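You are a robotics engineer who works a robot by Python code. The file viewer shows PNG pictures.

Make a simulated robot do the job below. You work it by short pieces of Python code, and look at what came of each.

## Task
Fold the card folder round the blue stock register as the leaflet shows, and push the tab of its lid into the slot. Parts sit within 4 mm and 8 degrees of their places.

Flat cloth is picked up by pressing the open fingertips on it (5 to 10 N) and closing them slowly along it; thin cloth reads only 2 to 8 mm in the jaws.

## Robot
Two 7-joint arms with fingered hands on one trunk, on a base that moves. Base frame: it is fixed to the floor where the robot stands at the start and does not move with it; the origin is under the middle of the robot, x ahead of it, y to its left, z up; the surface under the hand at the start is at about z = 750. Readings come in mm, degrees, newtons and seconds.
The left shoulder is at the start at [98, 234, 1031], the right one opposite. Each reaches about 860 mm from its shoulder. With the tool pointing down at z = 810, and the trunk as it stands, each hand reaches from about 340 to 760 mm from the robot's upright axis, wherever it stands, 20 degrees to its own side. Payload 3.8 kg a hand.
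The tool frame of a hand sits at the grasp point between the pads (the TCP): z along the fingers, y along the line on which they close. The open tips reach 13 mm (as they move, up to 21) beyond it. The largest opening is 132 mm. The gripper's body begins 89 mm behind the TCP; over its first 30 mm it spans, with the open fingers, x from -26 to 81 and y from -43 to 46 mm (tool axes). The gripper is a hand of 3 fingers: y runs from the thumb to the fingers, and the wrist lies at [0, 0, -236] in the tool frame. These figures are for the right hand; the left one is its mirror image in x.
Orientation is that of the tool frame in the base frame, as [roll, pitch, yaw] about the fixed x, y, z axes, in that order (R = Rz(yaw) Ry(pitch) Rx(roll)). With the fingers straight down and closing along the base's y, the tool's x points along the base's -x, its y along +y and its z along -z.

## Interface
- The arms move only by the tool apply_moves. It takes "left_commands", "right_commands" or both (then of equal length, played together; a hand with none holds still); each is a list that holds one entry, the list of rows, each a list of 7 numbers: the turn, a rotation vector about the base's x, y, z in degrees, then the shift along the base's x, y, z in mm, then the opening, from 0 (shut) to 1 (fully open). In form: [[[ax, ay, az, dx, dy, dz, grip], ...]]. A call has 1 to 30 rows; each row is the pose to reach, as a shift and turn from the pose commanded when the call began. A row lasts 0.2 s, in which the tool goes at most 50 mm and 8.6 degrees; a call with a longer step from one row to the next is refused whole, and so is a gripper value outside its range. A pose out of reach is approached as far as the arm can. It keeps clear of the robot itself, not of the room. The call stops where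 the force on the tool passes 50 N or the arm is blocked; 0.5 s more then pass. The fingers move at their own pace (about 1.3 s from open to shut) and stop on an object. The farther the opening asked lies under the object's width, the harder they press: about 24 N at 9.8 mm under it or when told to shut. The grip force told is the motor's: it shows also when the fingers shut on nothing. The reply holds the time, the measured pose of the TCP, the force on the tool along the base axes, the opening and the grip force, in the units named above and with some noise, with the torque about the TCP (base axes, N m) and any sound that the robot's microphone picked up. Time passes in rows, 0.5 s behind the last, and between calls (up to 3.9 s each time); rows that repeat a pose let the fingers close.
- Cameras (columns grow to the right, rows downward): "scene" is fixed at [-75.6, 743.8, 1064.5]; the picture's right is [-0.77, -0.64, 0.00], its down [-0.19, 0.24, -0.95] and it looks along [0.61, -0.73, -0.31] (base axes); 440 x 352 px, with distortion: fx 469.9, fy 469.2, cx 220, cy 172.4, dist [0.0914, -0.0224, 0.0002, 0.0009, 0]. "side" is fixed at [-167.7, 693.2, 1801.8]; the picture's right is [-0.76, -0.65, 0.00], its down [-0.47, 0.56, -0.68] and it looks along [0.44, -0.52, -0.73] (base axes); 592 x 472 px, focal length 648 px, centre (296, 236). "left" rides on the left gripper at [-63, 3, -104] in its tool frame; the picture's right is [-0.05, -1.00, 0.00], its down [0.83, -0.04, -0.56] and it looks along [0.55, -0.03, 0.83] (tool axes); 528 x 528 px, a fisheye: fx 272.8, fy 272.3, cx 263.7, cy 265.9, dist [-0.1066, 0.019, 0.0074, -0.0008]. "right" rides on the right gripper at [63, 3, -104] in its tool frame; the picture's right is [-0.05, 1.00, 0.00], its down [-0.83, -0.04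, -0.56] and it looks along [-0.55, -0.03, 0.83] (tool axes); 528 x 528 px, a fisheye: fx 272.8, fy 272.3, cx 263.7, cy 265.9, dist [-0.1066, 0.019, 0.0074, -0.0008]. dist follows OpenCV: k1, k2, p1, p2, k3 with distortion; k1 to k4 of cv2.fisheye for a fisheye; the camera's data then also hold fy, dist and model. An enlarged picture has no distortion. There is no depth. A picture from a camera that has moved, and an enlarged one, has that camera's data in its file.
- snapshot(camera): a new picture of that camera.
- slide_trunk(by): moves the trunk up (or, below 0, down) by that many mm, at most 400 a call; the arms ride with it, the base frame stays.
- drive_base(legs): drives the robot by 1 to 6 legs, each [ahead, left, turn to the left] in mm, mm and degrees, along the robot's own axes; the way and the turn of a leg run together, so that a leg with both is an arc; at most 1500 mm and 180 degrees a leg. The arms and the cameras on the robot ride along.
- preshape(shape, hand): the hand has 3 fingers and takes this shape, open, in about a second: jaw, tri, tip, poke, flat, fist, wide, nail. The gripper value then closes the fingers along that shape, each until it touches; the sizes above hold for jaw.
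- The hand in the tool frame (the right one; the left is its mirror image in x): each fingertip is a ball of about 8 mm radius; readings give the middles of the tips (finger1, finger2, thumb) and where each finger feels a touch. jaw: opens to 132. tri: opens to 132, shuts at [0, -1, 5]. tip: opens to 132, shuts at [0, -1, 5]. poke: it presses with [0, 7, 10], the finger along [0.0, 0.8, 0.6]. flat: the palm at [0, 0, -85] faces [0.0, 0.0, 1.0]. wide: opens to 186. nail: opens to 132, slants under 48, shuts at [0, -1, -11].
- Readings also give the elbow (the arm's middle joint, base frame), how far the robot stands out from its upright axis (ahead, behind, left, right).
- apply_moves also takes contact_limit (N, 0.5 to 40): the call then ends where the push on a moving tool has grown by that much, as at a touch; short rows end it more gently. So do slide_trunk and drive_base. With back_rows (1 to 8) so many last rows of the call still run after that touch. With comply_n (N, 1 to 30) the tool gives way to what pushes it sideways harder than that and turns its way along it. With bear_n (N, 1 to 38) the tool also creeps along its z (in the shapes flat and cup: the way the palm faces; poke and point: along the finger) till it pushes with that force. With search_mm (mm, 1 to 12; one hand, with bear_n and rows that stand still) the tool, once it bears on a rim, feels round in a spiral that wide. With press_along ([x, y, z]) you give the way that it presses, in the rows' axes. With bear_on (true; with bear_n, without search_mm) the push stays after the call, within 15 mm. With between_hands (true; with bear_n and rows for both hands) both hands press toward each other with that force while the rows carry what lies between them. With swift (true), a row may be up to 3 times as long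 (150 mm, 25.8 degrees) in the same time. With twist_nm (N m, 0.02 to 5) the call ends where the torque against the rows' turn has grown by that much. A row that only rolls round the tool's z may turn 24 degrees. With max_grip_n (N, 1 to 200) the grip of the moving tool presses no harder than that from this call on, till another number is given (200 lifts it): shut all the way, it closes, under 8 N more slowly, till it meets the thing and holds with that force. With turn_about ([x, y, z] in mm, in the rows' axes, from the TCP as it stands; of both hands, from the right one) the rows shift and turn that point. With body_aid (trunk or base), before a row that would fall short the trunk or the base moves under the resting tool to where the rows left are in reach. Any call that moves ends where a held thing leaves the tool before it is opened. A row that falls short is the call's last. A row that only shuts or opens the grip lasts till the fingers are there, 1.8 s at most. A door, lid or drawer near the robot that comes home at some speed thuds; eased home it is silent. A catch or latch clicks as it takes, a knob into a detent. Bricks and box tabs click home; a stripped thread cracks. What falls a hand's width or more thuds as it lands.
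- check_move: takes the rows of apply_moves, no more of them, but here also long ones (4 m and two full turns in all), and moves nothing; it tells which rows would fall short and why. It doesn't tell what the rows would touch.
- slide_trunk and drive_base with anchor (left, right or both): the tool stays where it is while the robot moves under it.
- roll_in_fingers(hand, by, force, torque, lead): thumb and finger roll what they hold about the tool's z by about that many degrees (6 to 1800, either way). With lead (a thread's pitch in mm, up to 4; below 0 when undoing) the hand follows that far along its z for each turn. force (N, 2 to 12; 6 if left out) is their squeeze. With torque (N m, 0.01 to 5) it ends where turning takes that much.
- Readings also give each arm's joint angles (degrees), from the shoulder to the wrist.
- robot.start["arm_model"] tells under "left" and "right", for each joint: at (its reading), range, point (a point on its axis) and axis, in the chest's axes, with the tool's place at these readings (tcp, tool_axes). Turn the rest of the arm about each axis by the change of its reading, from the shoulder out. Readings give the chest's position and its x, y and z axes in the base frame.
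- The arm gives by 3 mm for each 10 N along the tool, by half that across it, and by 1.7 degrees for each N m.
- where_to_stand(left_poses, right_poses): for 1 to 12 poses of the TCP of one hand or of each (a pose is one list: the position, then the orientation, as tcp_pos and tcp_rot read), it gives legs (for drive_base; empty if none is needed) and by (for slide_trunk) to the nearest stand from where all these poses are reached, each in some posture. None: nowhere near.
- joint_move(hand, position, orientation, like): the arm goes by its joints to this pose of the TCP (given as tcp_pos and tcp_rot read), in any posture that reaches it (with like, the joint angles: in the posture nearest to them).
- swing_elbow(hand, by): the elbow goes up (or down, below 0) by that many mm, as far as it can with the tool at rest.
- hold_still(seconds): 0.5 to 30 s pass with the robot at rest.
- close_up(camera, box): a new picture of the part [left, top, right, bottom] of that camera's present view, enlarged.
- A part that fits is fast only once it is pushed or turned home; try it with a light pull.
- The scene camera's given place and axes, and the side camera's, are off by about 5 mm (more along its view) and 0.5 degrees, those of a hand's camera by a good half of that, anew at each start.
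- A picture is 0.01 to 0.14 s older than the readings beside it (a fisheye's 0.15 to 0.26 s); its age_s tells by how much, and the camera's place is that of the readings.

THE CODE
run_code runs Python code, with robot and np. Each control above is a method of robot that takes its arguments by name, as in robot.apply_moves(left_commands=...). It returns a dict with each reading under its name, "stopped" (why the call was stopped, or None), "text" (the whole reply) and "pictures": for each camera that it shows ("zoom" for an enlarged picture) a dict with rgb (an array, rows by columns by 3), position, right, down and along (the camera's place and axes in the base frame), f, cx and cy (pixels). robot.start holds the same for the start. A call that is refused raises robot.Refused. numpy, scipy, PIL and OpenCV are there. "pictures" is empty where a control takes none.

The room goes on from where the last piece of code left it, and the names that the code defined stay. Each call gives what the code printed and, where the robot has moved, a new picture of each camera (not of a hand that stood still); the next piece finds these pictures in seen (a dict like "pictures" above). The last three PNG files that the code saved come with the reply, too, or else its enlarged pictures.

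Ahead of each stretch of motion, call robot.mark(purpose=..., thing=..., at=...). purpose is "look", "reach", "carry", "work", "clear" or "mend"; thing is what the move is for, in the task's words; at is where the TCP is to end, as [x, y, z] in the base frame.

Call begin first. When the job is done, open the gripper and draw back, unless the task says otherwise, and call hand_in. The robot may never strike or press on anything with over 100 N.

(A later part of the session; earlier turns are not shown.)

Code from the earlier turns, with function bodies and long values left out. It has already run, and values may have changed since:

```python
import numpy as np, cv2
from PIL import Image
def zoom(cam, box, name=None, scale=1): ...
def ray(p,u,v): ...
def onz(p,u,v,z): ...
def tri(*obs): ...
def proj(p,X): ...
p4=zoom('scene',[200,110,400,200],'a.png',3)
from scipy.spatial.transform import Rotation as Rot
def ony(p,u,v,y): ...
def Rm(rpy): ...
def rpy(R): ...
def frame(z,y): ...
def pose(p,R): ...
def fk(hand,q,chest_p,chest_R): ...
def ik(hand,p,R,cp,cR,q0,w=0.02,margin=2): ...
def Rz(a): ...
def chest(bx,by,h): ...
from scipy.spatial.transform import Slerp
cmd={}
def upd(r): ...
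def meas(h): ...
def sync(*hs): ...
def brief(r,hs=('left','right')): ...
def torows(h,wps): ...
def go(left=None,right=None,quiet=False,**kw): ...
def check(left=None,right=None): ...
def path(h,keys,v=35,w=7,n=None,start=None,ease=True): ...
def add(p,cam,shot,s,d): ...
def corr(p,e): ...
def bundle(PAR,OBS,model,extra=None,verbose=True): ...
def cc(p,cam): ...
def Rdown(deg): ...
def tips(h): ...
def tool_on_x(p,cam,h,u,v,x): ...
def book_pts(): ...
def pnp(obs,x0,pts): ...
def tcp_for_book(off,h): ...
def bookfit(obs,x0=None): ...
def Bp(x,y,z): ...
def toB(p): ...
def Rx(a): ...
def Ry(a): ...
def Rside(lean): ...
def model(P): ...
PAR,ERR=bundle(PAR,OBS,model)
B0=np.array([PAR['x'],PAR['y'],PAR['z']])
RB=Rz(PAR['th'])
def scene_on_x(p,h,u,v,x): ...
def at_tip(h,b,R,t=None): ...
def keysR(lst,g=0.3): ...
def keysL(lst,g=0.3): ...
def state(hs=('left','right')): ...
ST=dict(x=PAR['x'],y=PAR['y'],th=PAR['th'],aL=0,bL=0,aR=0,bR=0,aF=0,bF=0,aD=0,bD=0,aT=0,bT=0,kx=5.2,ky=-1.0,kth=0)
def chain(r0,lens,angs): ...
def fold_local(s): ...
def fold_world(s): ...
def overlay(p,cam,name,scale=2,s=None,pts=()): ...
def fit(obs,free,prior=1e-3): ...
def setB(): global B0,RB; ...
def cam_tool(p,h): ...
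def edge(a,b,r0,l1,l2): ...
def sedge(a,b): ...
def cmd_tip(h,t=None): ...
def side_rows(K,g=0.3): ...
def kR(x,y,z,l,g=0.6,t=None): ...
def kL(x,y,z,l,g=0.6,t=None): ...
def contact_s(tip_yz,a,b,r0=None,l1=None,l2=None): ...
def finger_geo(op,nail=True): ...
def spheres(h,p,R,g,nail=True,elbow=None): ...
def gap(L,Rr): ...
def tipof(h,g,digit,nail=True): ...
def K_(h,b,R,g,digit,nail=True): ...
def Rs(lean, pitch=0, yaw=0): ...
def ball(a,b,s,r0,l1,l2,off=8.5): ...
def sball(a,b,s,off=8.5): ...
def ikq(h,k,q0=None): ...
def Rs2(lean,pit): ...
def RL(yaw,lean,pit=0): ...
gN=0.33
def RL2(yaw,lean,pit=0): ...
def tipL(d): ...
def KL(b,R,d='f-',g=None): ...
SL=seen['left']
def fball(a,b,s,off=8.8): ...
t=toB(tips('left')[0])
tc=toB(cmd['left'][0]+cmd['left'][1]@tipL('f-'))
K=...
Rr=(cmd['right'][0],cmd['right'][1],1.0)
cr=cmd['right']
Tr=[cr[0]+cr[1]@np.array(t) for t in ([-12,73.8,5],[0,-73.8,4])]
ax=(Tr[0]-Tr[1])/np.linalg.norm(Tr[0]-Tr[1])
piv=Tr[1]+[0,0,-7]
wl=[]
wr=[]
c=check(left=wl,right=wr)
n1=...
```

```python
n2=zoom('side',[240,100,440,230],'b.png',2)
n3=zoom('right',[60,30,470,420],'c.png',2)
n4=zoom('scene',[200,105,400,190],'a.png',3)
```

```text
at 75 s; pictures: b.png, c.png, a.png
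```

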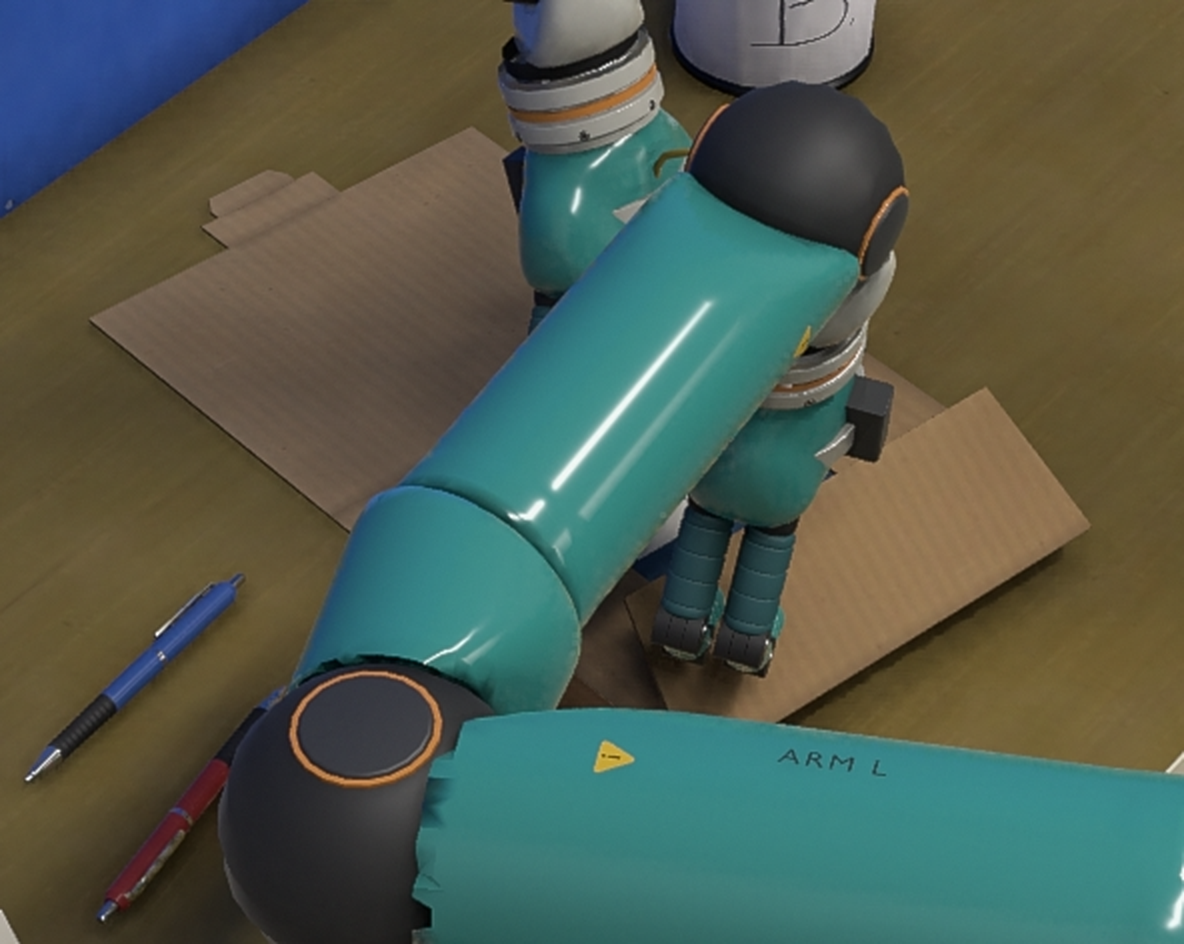

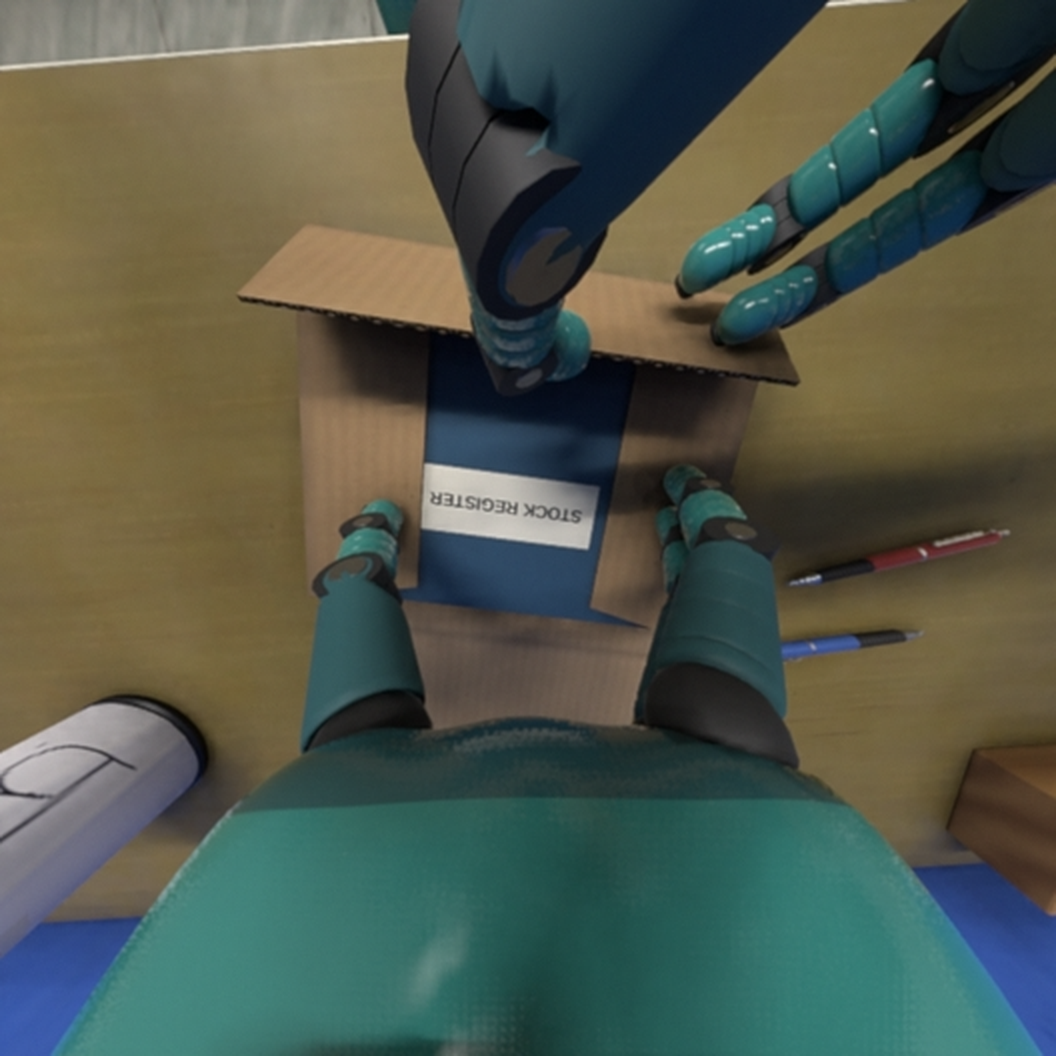

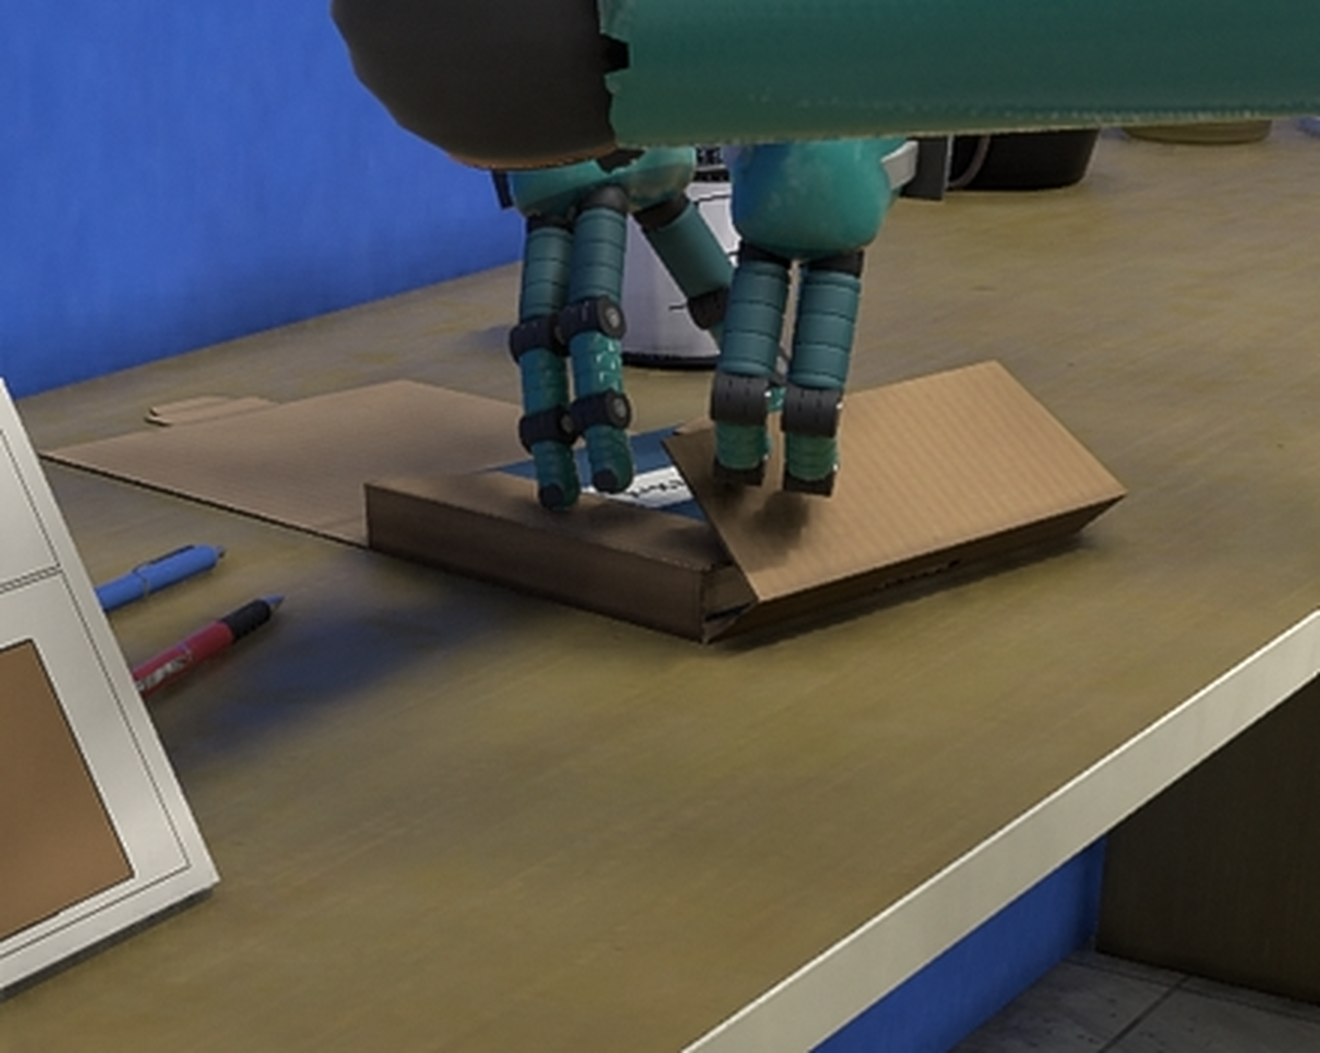

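```python
ST.update(th=-11,x=478,y=-290,aF=45,bF=90)
fit([(n1,'scene',3,dict(b_fl=(341,860),b_fr=(967,679),F_l=(272,523),F_r=(830,388),Fc_l=(436,792),Fc_r=(1051,611),Lc_f=(338,742))),
     (n4,'scene',3,dict(D_r=(402,380),b_bl=(369,547),Lc_b=(366,487),T0_l=(168,425))),
     (n2,'side',2,dict(D_l=(90,320),D_r=(472,127),T0_l=(229,248),T0_r=(340,191),F_r=(987,388),Fc_r=(1089,524),F_l=(626,602))),
     (n3,'right',2,dict(F_r=(238,297),F_l=(799,384),R_b=(417,588),L_b=(591,608),Lb_fr=(424,463),Lb_fl=(599,486),Lb_bl=(588,550),Lb_br=(421,528)))],['x','y','th','aF','bF','aL','bL','aR','bR','kx','ky','kth'],prior=0.02)
setB(); state()
overlay(n4,'scene','a.png',3,pts=list(tips('left')))
overlay(n3,'right','b.png',2,pts=list(tips('left')))
print(chain(PAR['a'],[PAR['fw'],PAR['ff']],[ST['aF'],ST['bF']]))
print(toB(cmd['left'][0]),toB(meas('left')[0]),rpy(RB.T@cmd['left'][1]))
```

```text
{'x': 475.3, 'y': -291.3, 'th': -10.0, 'aF': 44.0, 'bF': 99.6, 'aL': 85.0, 'bL': 99.4, 'aR': 97.0, 'bR': 86.1, 'kx': 5.1, 'ky': 1.8, 'kth': 0.1} rms mm 1.16 [('b_fr', [-1.9, -1.5]), ('Fc_l', [-0.7, -2.3]), ('Fc_r', [0.6, -2.8]), ('Lc_f', [-0.6, -2.0]), ('Lc_b', [-0.6, -2.7]), ('T0_l', [2.1, 1.0]), ('F_l', [-1.6, -1.2]), ('Lb_fr', [-1.7, -0.0]), ('Lb_fl', [2.1, 0.8]), ('Lb_bl', [1.8, -0.2]), ('Lb_br', [-1.9, -0.0])]
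left tips(B) [array([-65.4,  73.5,  59.3]), array([-84.2,  57.9,  55.1]), array([-43.3,  11.6,  69.3])] F [-1.6, -1.8, 6.9] T [0.67, 0.09, 1.19]
right tips(B) [array([-10.8,  78. ,  41.1]), array([ 9.8, 84.3, 31.8]), array([ 26.8, -65.9,  31.5])] F [0.0, -0.7, 8.3] T [-0.09, -0.06, -0.25]
[(np.float64(81.19228526812513), 0.0), (np.float64(103.45543284717418), np.float64(21.524105682497034)), (np.float64(48.76285464011932), np.float64(61.761019553056244))]
[-59.5  37.9  48.1] [-59.2  39.3  51.2] [-164.1    2.7 -151.5]
at 75 s; pictures: a.png, b.png
```

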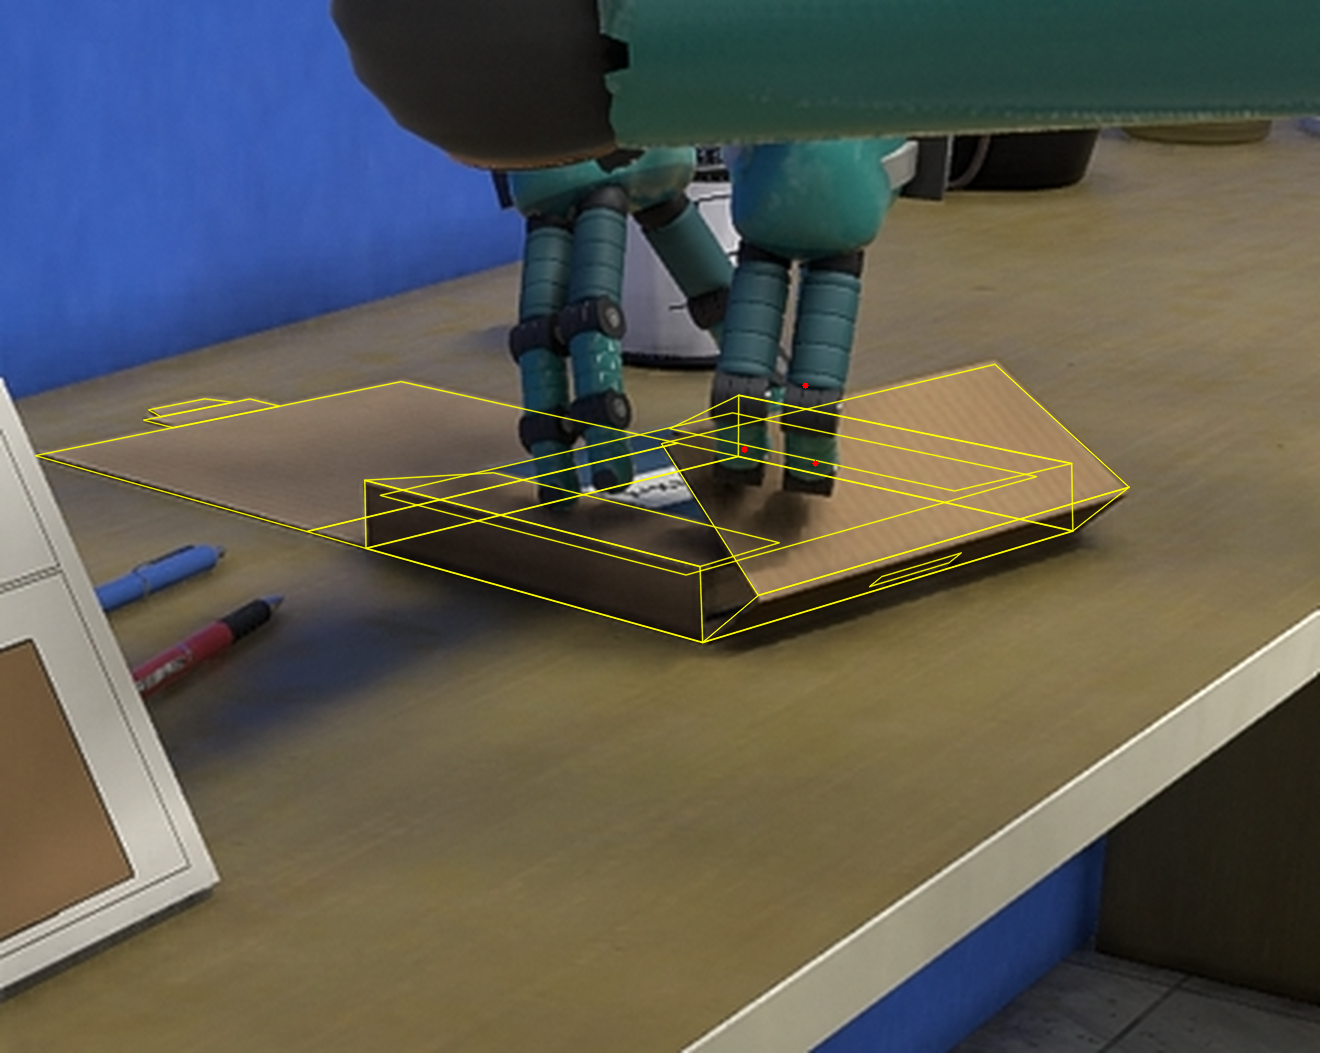

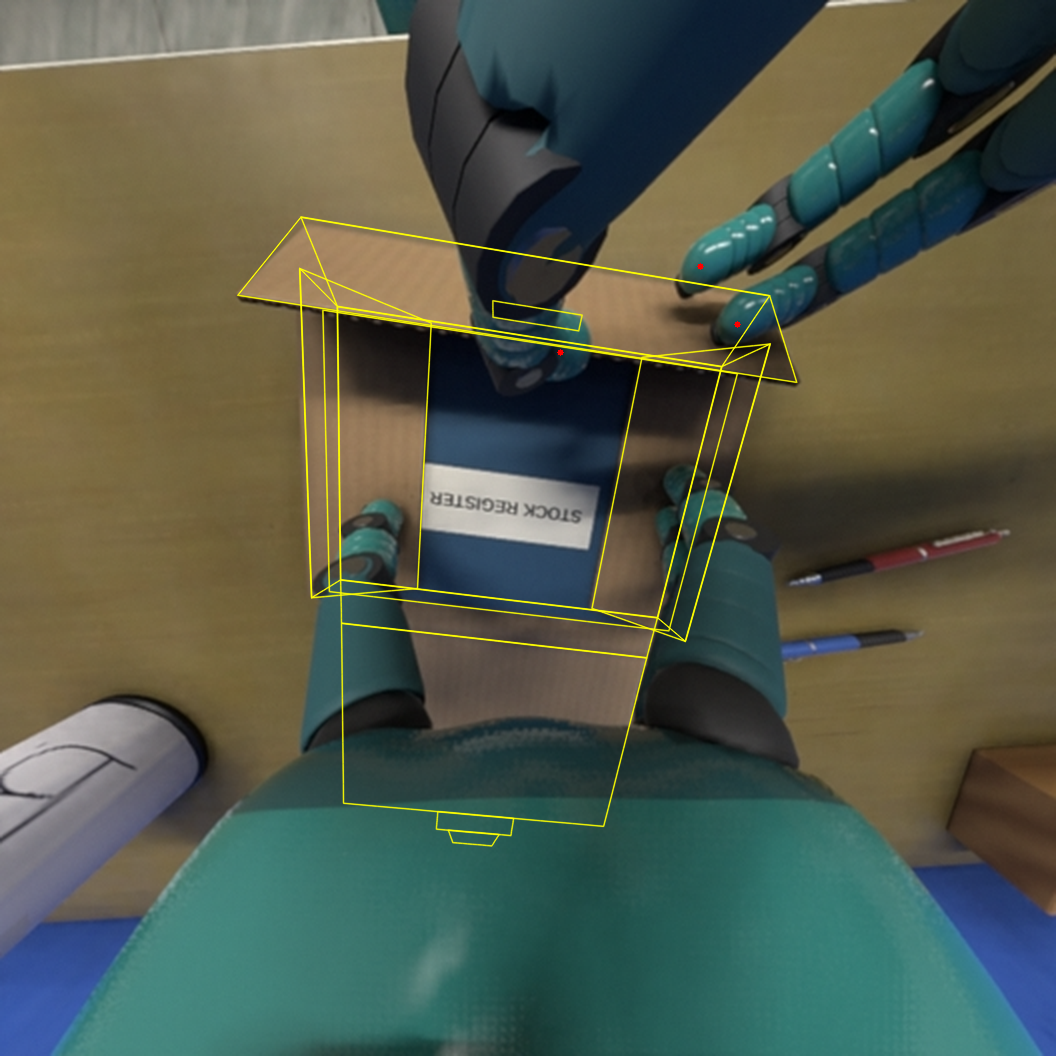

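```python
def flap_dist(h,k,pts,ylim,side=-1,nail=True):
    """distance of hand parts from a panel given as a segment in the x-z plane"""
    Cc,rr,nn=spheres(h,*k,nail=nail); Cb=(Cc-B0)@RB
    P=np.c_[side*Cb[:,0],Cb[:,2]]; a,b=np.array(pts[0]),np.array(pts[1]); d=b-a
    t=np.clip((P-a)@d/(d@d),0,1); D=np.hypot(np.linalg.norm(P-a-np.outer(t,d),axis=1),np.maximum(np.abs(Cb[:,1])-ylim,0))-rr-0.8
    out={}
    for n_,x in zip(nn,D): out[n_]=min(out.get(n_,1e9),round(float(x),1))
    return dict(sorted(out.items(),key=lambda t:t[1])[:4])
def fpts(a,b): return chain(PAR['a'],[PAR['fw'],PAR['ff']],[a,b])[1:]
RrN=K_('right',(44,-74,32.5),Rs2(1.8,-18),1.0,'th'); print(ikq('right',RrN),[toB(RrN[0]+RrN[1]@tipof('right',1,d)) for d in ('f+','f-')])
for yaw,lean,pit in [(0,18,0),(0,18,8),(5,18,10),(-10,18,5),(0,18,16),(10,20,10)]:
    R=RL2(yaw,lean,pit); L=KL((-28,62,39.5+24*np.sin(np.radians(pit))),R)
    print(yaw,lean,pit,gap(L,RrN),flap_dist('left',L,fpts(90,90),105),ikq('left',L)[:3])
print('now',flap_dist('left',(*meas('left'),gN),fpts(ST['aF'],ST['bF']),105))
```

```text
(array([118.,  32., -78.,  54., 108., -95., -32.]), np.float64(0.0), np.float64(0.0), array([119.,  -7., 264.])) [array([33.9, 74.5, 40.2]), array([56.7, 74.5, 32.8])]
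0 18 0 (19.5, 'cam', 'f_prox') {'f_dist': -0.9, 'f_mid': 0.3, 'th_dist': 17.5, 'f_prox': 25.6} (array([101.,  51., -60., 102., -89.,  82., -29.]), np.float64(0.0), np.float64(0.0))
0 18 8 (32.7, 'cam', 'cam') {'f_dist': -0.9, 'f_mid': 0.3, 'th_dist': 19.0, 'f_prox': 25.3} (array([101.,  54., -62., 110., -95.,  76., -25.]), np.float64(0.0), np.float64(0.0))
5 18 10 (37.4, 'cam', 'cam') {'f_dist': -0.9, 'f_mid': -0.1, 'th_dist': 20.1, 'f_prox': 24.4} (array([101.,  55., -62., 112., -99.,  74., -18.]), np.float64(0.0), np.float64(0.0))
-10 18 5 (24.1, 'cam', 'cam') {'f_dist': -0.9, 'f_mid': 0.7, 'th_dist': 17.6, 'f_prox': 26.5} (array([101.,  53., -60., 105., -90.,  81., -38.]), np.float64(0.0), np.float64(0.0))
0 18 16 (34.7, 'cam', 'cam') {'f_dist': -0.9, 'f_mid': 0.2, 'th_dist': 20.1, 'f_prox': 24.5} (array([ 101.,   57.,  -64.,  117., -104.,   72.,  -21.]), np.float64(0.0), np.float64(0.0))
10 20 10 (42.3, 'th_prox', 'cam') {'f_mid': -1.3, 'f_dist': -1.0, 'f_prox': 22.2, 'th_dist': 22.8} (array([ 100.,   56.,  -62.,  114., -100.,   72.,  -13.]), np.float64(0.0), np.float64(0.0))
now {'f_dist': -5.3, 'th_dist': -1.2, 'f_mid': 3.3, 'th_mid': 14.2}
at 75 s; pictures: none, as the robot has not moved
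```

```python
cl=cmd['left']; t0=toB(cl[0]+cl[1]@tipL('f-')); print(t0)
Rend=RL2(0,17,2); sl=Slerp([0,1],Rot.from_matrix([cl[1],Rend]))
wl=[]
for b,u in [((0,0,6),0),((-0.5,0,12),0.03),((-1.5,-1,16),0.15),((-2.5,-2,18),0.35),((-3,-3,18.5),0.57),((-3,-4,18.5),0.78),((-3,-5,18),0.93),((-3,-5,18),1),((-3,-5,18),1)]:
    wl.append(KL(t0+b,sl(u).as_matrix()))
cr=cmd['right']; sr=Slerp([0,1],Rot.from_matrix([cr[1],RrN[1]])); wr=[]
for u,dz in [(0,3),(0.08,5),(0.25,5.5),(0.45,5.5),(0.65,5.5),(0.85,5),(0.97,3),(1,0),(1,-1.5)]:
    wr.append((cr[0]+(RrN[0]-cr[0])*u+[0,0,dz],sr(u).as_matrix(),1.0))
print([gap(a,b)[0] for a,b in zip(wl,wr)]); print([toB(p+R@tipof('right',1,'th')) for p,R,g in wr]); print([flap_dist('left',k,fpts(45,90),105).get('th_dist') for k in wl])
c=check(left=wl,right=wr)
if 'every row' in c['text']:
    robot.mark(purpose='mend',thing='front flap of the card folder',at=[float(v) for v in wl[-1][0]])
    r=go(left=wl,right=wr); state()
    n1=zoom('scene',[250,100,385,185],'a.png',3)
```

```text
[-63.6  70.3  51.2]
[24.8, 24.8, 30.0, 39.8, 49.0, 45.2, 42.3, 41.2, 41.2]
[array([ 27.7, -65.7,  32.2]), array([ 29.1, -66.5,  34.5]), array([ 31.8, -68.1,  35.6]), array([ 35.1, -69.8,  36.3]), array([ 38.3, -71.4,  37. ]), array([ 41.6, -72.9,  37.1]), array([ 43.5, -73.8,  35.4]), array([ 44. , -74. ,  32.5]), array([ 44., -74.,  31.])]
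[-1.7, 1.3, 3.9, 6.9, 10.8, 15.0, 17.7, 19.2, 19.2]
every row is in reach
left fingertips at the last pose, as now bent (base frame): [[421.0, -211.0, 825.0], [397.0, -212.0, 821.0], [397.0, -273.0, 837.0]]
right fingertips at the last pose, as now bent (base frame): [[522.0, -223.0, 789.0], [544.0, -226.0, 781.0], [505.0, -371.0, 781.0]]
t 77.3 stopped: None
  left [405.6, -235.4, 820.4] [-163.7, 1.6, 175.9] F [-3.0, 11.9, 8.9] open 42.4 gf 1.3 tips [[-12.4, 34.6, -14.1], [12.0, 28.5, -10.5], [0.3, -31.2, -11.0]] q [102.7, 56.9, -59.1, 114.1, -88.5, 82.5, -15.4]
  right [520.5, -297.2, 789.3] [177.8, -17.6, 170.2] F [-0.8, 0.7, 3.1] open 132.0 gf 0.1 tips [[11.9, 73.6, 4.7], [-11.8, 77.1, 4.7], [1.0, -74.6, 3.5]] q [117.4, 32.0, -77.6, 53.6, 107.5, -94.9, -31.8]
  | left_touch: [[-15.2, 30.6, -6.8], -, [4.8, -24.4, -2.0]]
  | right_touch: [-, [-11.5, 73.7, 10.5], -]
  | left joints allow a turn about the tool's z of: [150.0, -190.0]
  | right joints allow a turn about the tool's z of: [210.0, -140.0]
left tips(B) [array([-69.9,  81.2,  73.6]), array([-93.4,  71.9,  71.1]), array([-76.4,  16.2,  88.7])] F [-3.0, 11.9, 8.9] T [0.53, 0.3, 3.04]
right tips(B) [array([33.4, 75.7, 40.1]), array([56. , 79.3, 33.1]), array([ 42.9, -72.4,  32.5])] F [-0.8, 0.7, 3.1] T [0.3, -0.07, 0.09]
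at 78 s; pictures: scene, right, left, side, a.png
```

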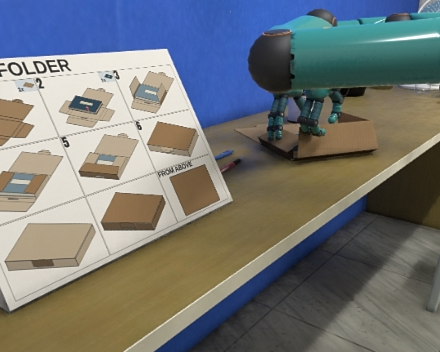

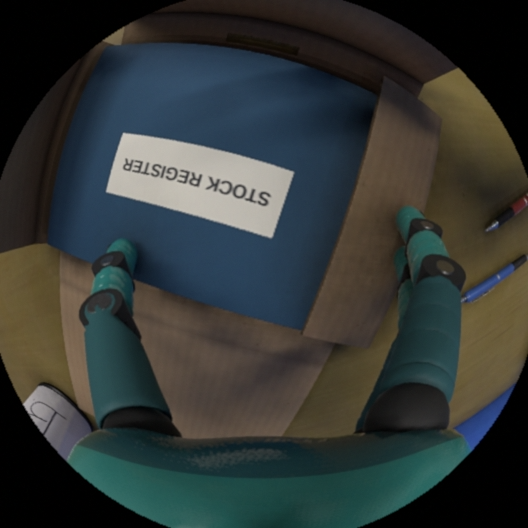

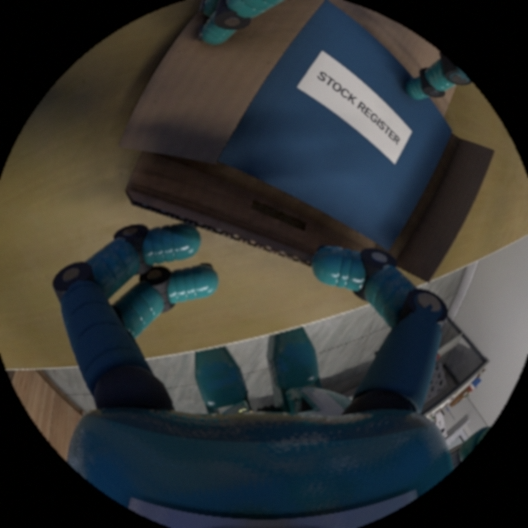

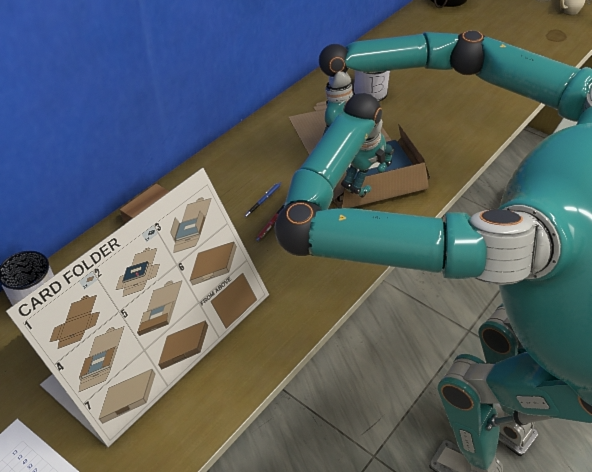

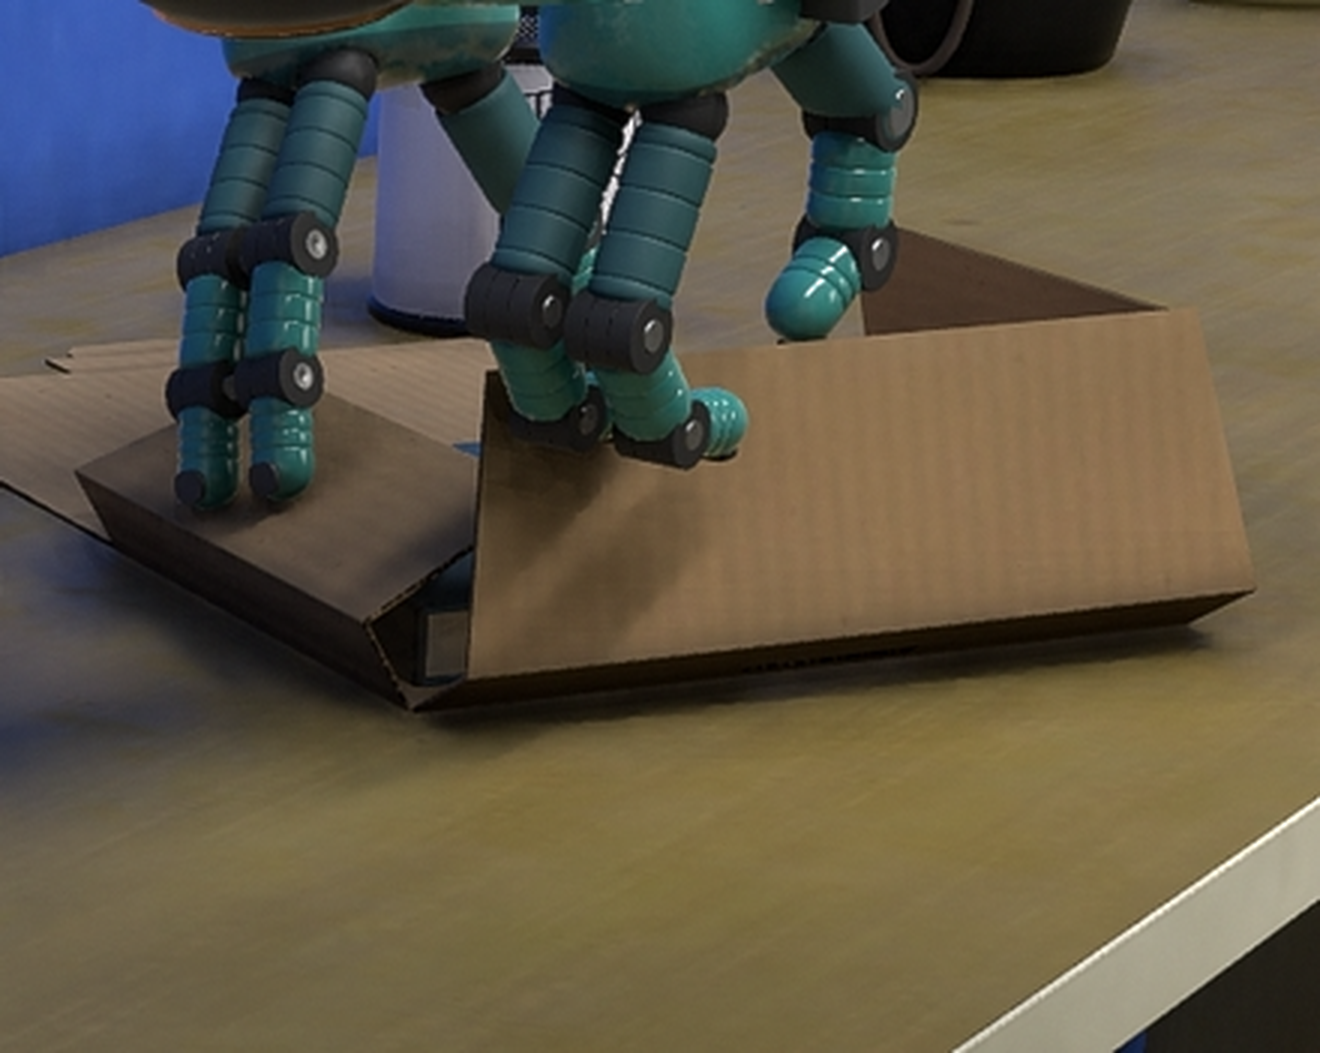

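```python
n2=zoom('side',[250,50,450,230],'b.png',2)
n3=zoom('left',[100,150,380,320],'c.png',2)
n4=zoom('scene',[215,85,400,180],'a.png',3)
print(r['text'])
```

```text
clock: 77.3
left_tcp_pos: [405.6, -235.4, 820.4]
left_tcp_rot: [-163.7, 1.6, 175.9]
left_contact_force: [-3.0, 11.9, 8.9]
left_ft_torque: [0.53, 0.3, 3.04]
left_opening: 42.4
left_grip_force: 1.3
left_shape: nail
left_fingertips: [[-12.4, 34.6, -14.1], [12.0, 28.5, -10.5], [0.3, -31.2, -11.0]]
left_touch: [[-15.2, 30.6, -6.8], -, [4.8, -24.4, -2.0]]
left_joint angles: [102.7, 56.9, -59.1, 114.1, -88.5, 82.5, -15.4]
left_elbow: [320.1, 114.0, 1003.2]
right_tcp_pos: [520.5, -297.2, 789.3]
right_tcp_rot: [177.8, -17.6, 170.2]
right_contact_force: [-0.8, 0.7, 3.1]
right_ft_torque: [0.3, -0.07, 0.09]
right_opening: 132.0
right_grip_force: 0.1
right_shape: nail
right_fingertips: [[11.9, 73.6, 4.7], [-11.8, 77.1, 4.7], [1.0, -74.6, 3.5]]
right_touch: [-, [-11.5, 73.7, 10.5], -]
right_joint angles: [117.4, 32.0, -77.6, 53.6, 107.5, -94.9, -31.8]
right_elbow: [368.8, -517.6, 1027.1]
left joints allow a turn about the tool's z of: [150.0, -190.0]
right joints allow a turn about the tool's z of: [210.0, -140.0]
trunk travel left (down, up): [-327.0, 155.0]
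robot x, y, heading: [-56.0, -280.6, 0.7]
stands out: [705.0, 284.0, 459.0, 314.0]
chest position: [-6.1, -282.3, 1026.9]
chest axes: [[0.8595, 0.0093, -0.5111], [-0.0114, 0.9999, -0.001], [0.5111, 0.0066, 0.8595]]
at 78 s; pictures: b.png, c.png, a.png
```

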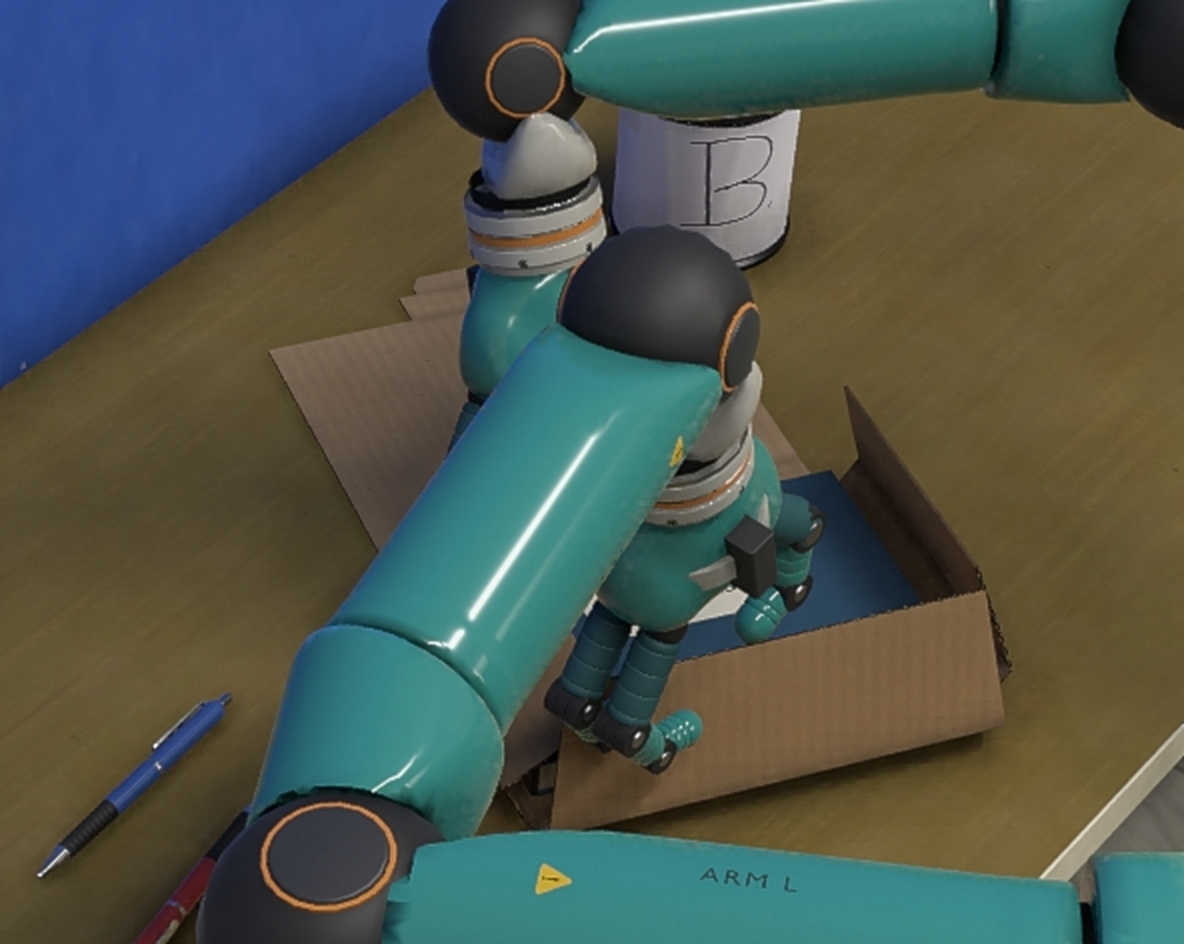

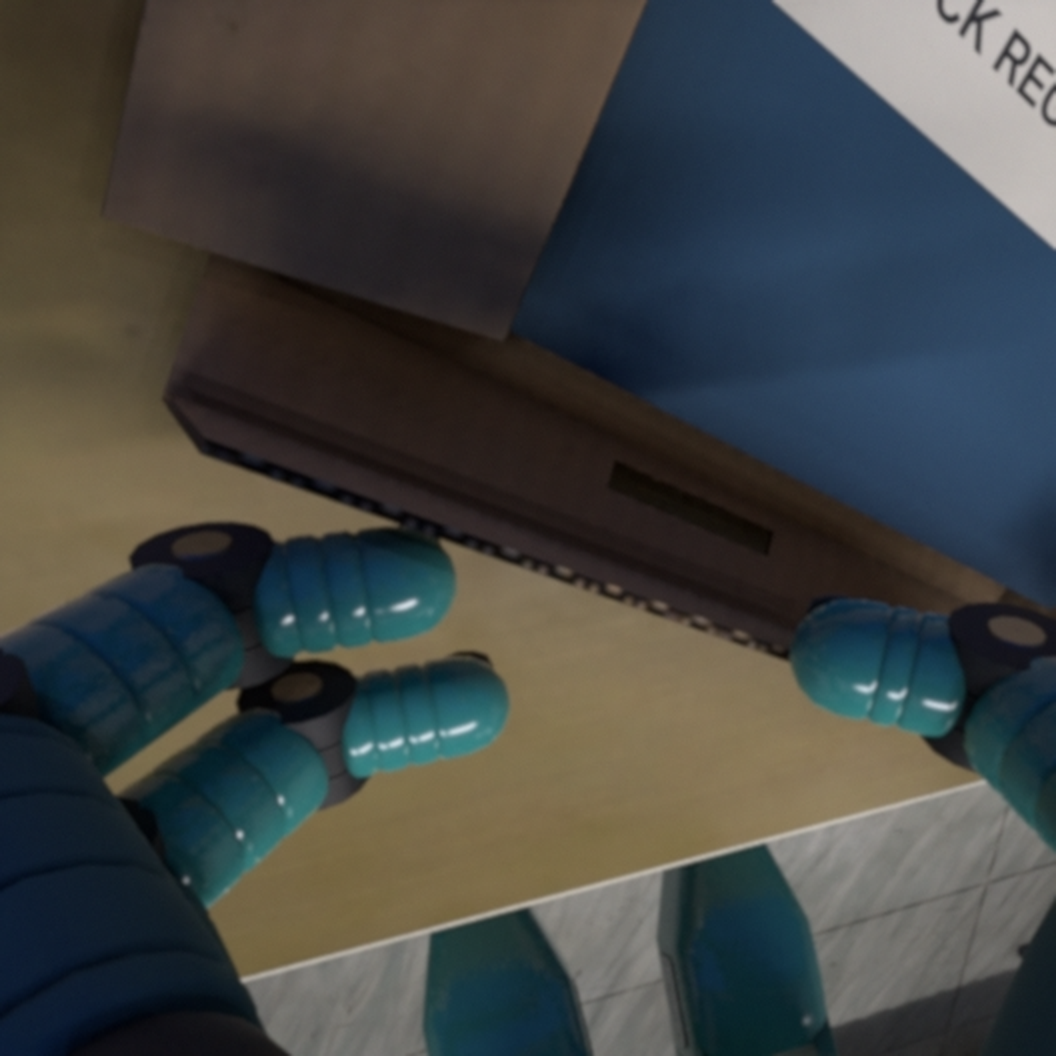

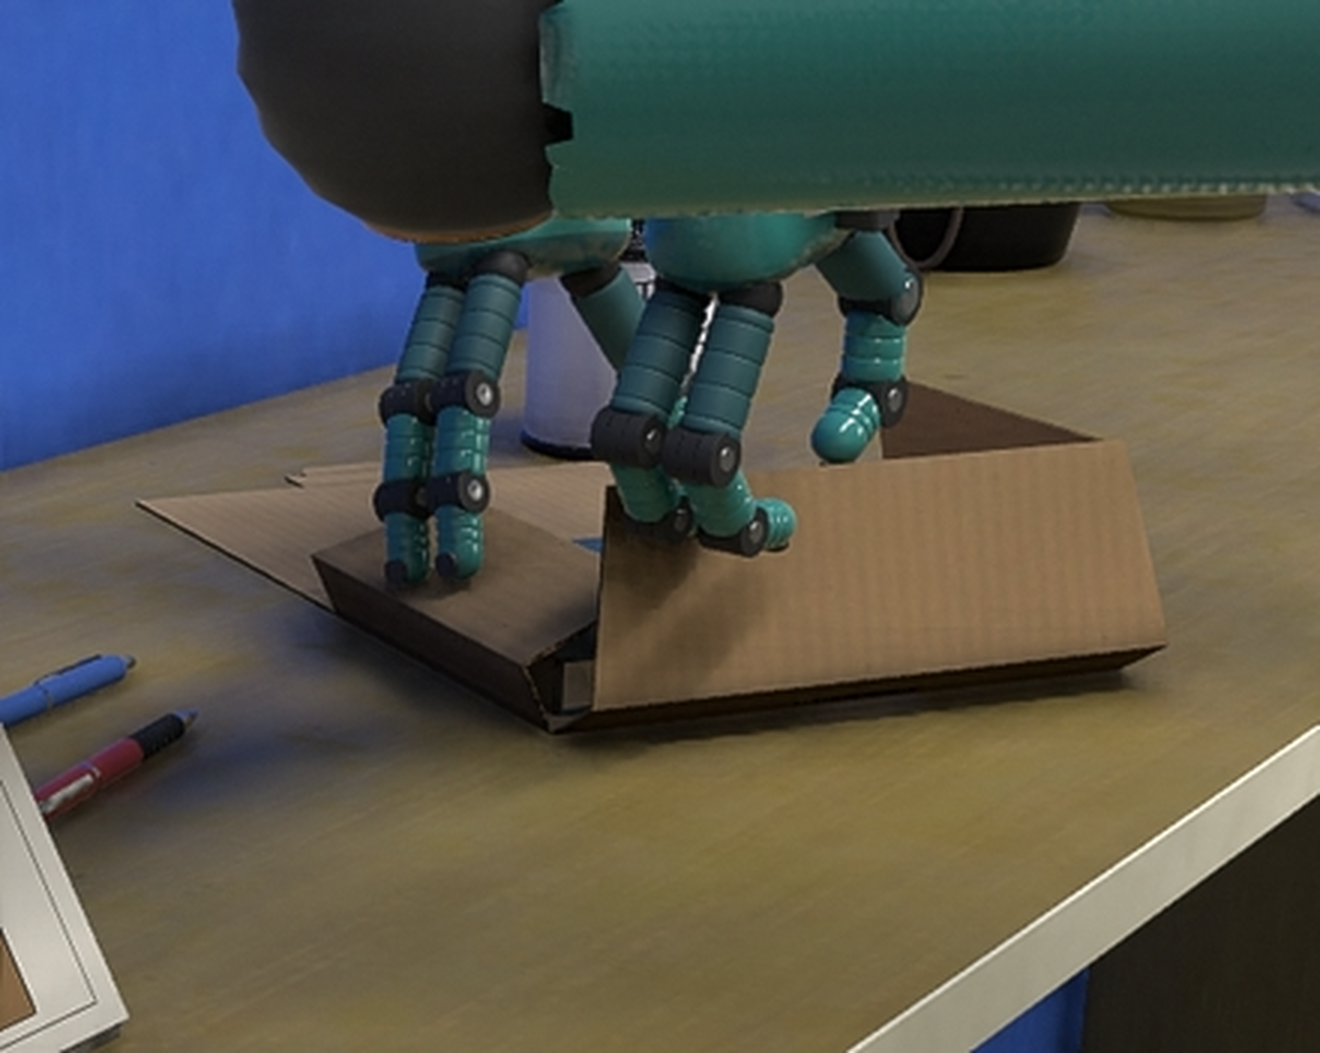

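```python
ST.update(th=-30,x=475,y=-310,aF=25,bF=85,aR=55,bR=50,aL=60,bL=105)
fit([(n1,'scene',3,dict(b_fl=(414,711),b_fr=(1187,622),F_l=(486,372),F_r=(1199,308),Fc_l=(466,678),Fc_r=(1255,591),Lc_f=(367,623),Lc_b=(76,474),b_bl=(110,542),B_fl=(424,684),K_fl=(422,611))),
     (n4,'scene',3,dict(D_l=(135,502))),
     (n2,'side',2,dict(D_l=(269,351),T0_l=(412,320),T1_l=(400,299),F_r=(986,591),Fc_r=(1003,721),R_b=(847,386),Rc_b=(858,458),K_br=(831,471))),
     (seen['right'],'right',1,dict(Lb_fr=(122,132),Lb_fl=(294,172),Lb_bl=(272,238),Lb_br=(106,191),L_b=(303,334),L_f=(384,76))),
     (seen['left'],'left',1,dict(R_b=(493,151),Lb_bl=(322,51),Lb_br=(412,131),Lb_fr=(396,164),Lb_fl=(298,88)))],['x','y','th','aF','bF','aL','bL','aR','bR','kx','ky','kth'],prior=0.02)
setB(); state(); W=fold_world(ST); print('lid corner',W['D_r'],W['Dc_r'])
a0=robot.start['pictures']['side']['rgb'][45:110,345:400]; a1=seen['side']['rgb'][45:110,345:400]
b0_=robot.start['pictures']['scene']['rgb'][80:130,275:330]; b1_=seen['scene']['rgb'][80:130,275:330]
Image.fromarray(np.vstack([np.hstack([a0,a1]),np.hstack([b0_,b1_])])).resize((880,920),Image.BICUBIC).save('a.png')
Cs=cc(p4,'scene'); print('cup base',[onz(Cs,u/3,v/3,750.8) for u,v in [(583,297),(680,319),(780,297)]])
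n5=zoom('right',[10,330,200,480],'b.png',2); overlay(n2,'side','c.png',2)
```

```text
{'x': 469.7, 'y': -311.9, 'th': -30.4, 'aF': 31.2, 'bF': 74.3, 'aL': 61.2, 'bL': 97.5, 'aR': 56.2, 'bR': 53.8, 'kx': 4.1, 'ky': -4.0, 'kth': -0.4} rms mm 0.86 [('Fc_r', [1.4, -2.2]), ('Lc_f', [-1.5, -1.7]), ('Lc_b', [-0.6, -2.2]), ('Fc_r', [1.8, 1.1])]
left tips(B) [array([-99.5,  72.3,  73.6]), array([-118.2,   55.3,   71.1]), array([-82.8,   9.1,  88.7])] F [-3.0, 11.9, 8.9] T [0.53, 0.3, 3.04]
right tips(B) [array([ -0.8, 103.3,  40.1]), array([ 19.2, 114.5,  33.1]), array([ 59.9, -32.2,  32.5])] F [-0.8, 0.7, 3.1] T [0.3, -0.07, 0.09]
lid corner [ 655.1 -548.7  751.7] [ 512.  -464.6  751.7]
cup base [array([ 708.1, -571.3,  750.8]), array([ 644.8, -555.6,  750.8]), array([ 632.1, -631. ,  750.8])]
at 78 s; pictures: a.png, b.png, c.png
```

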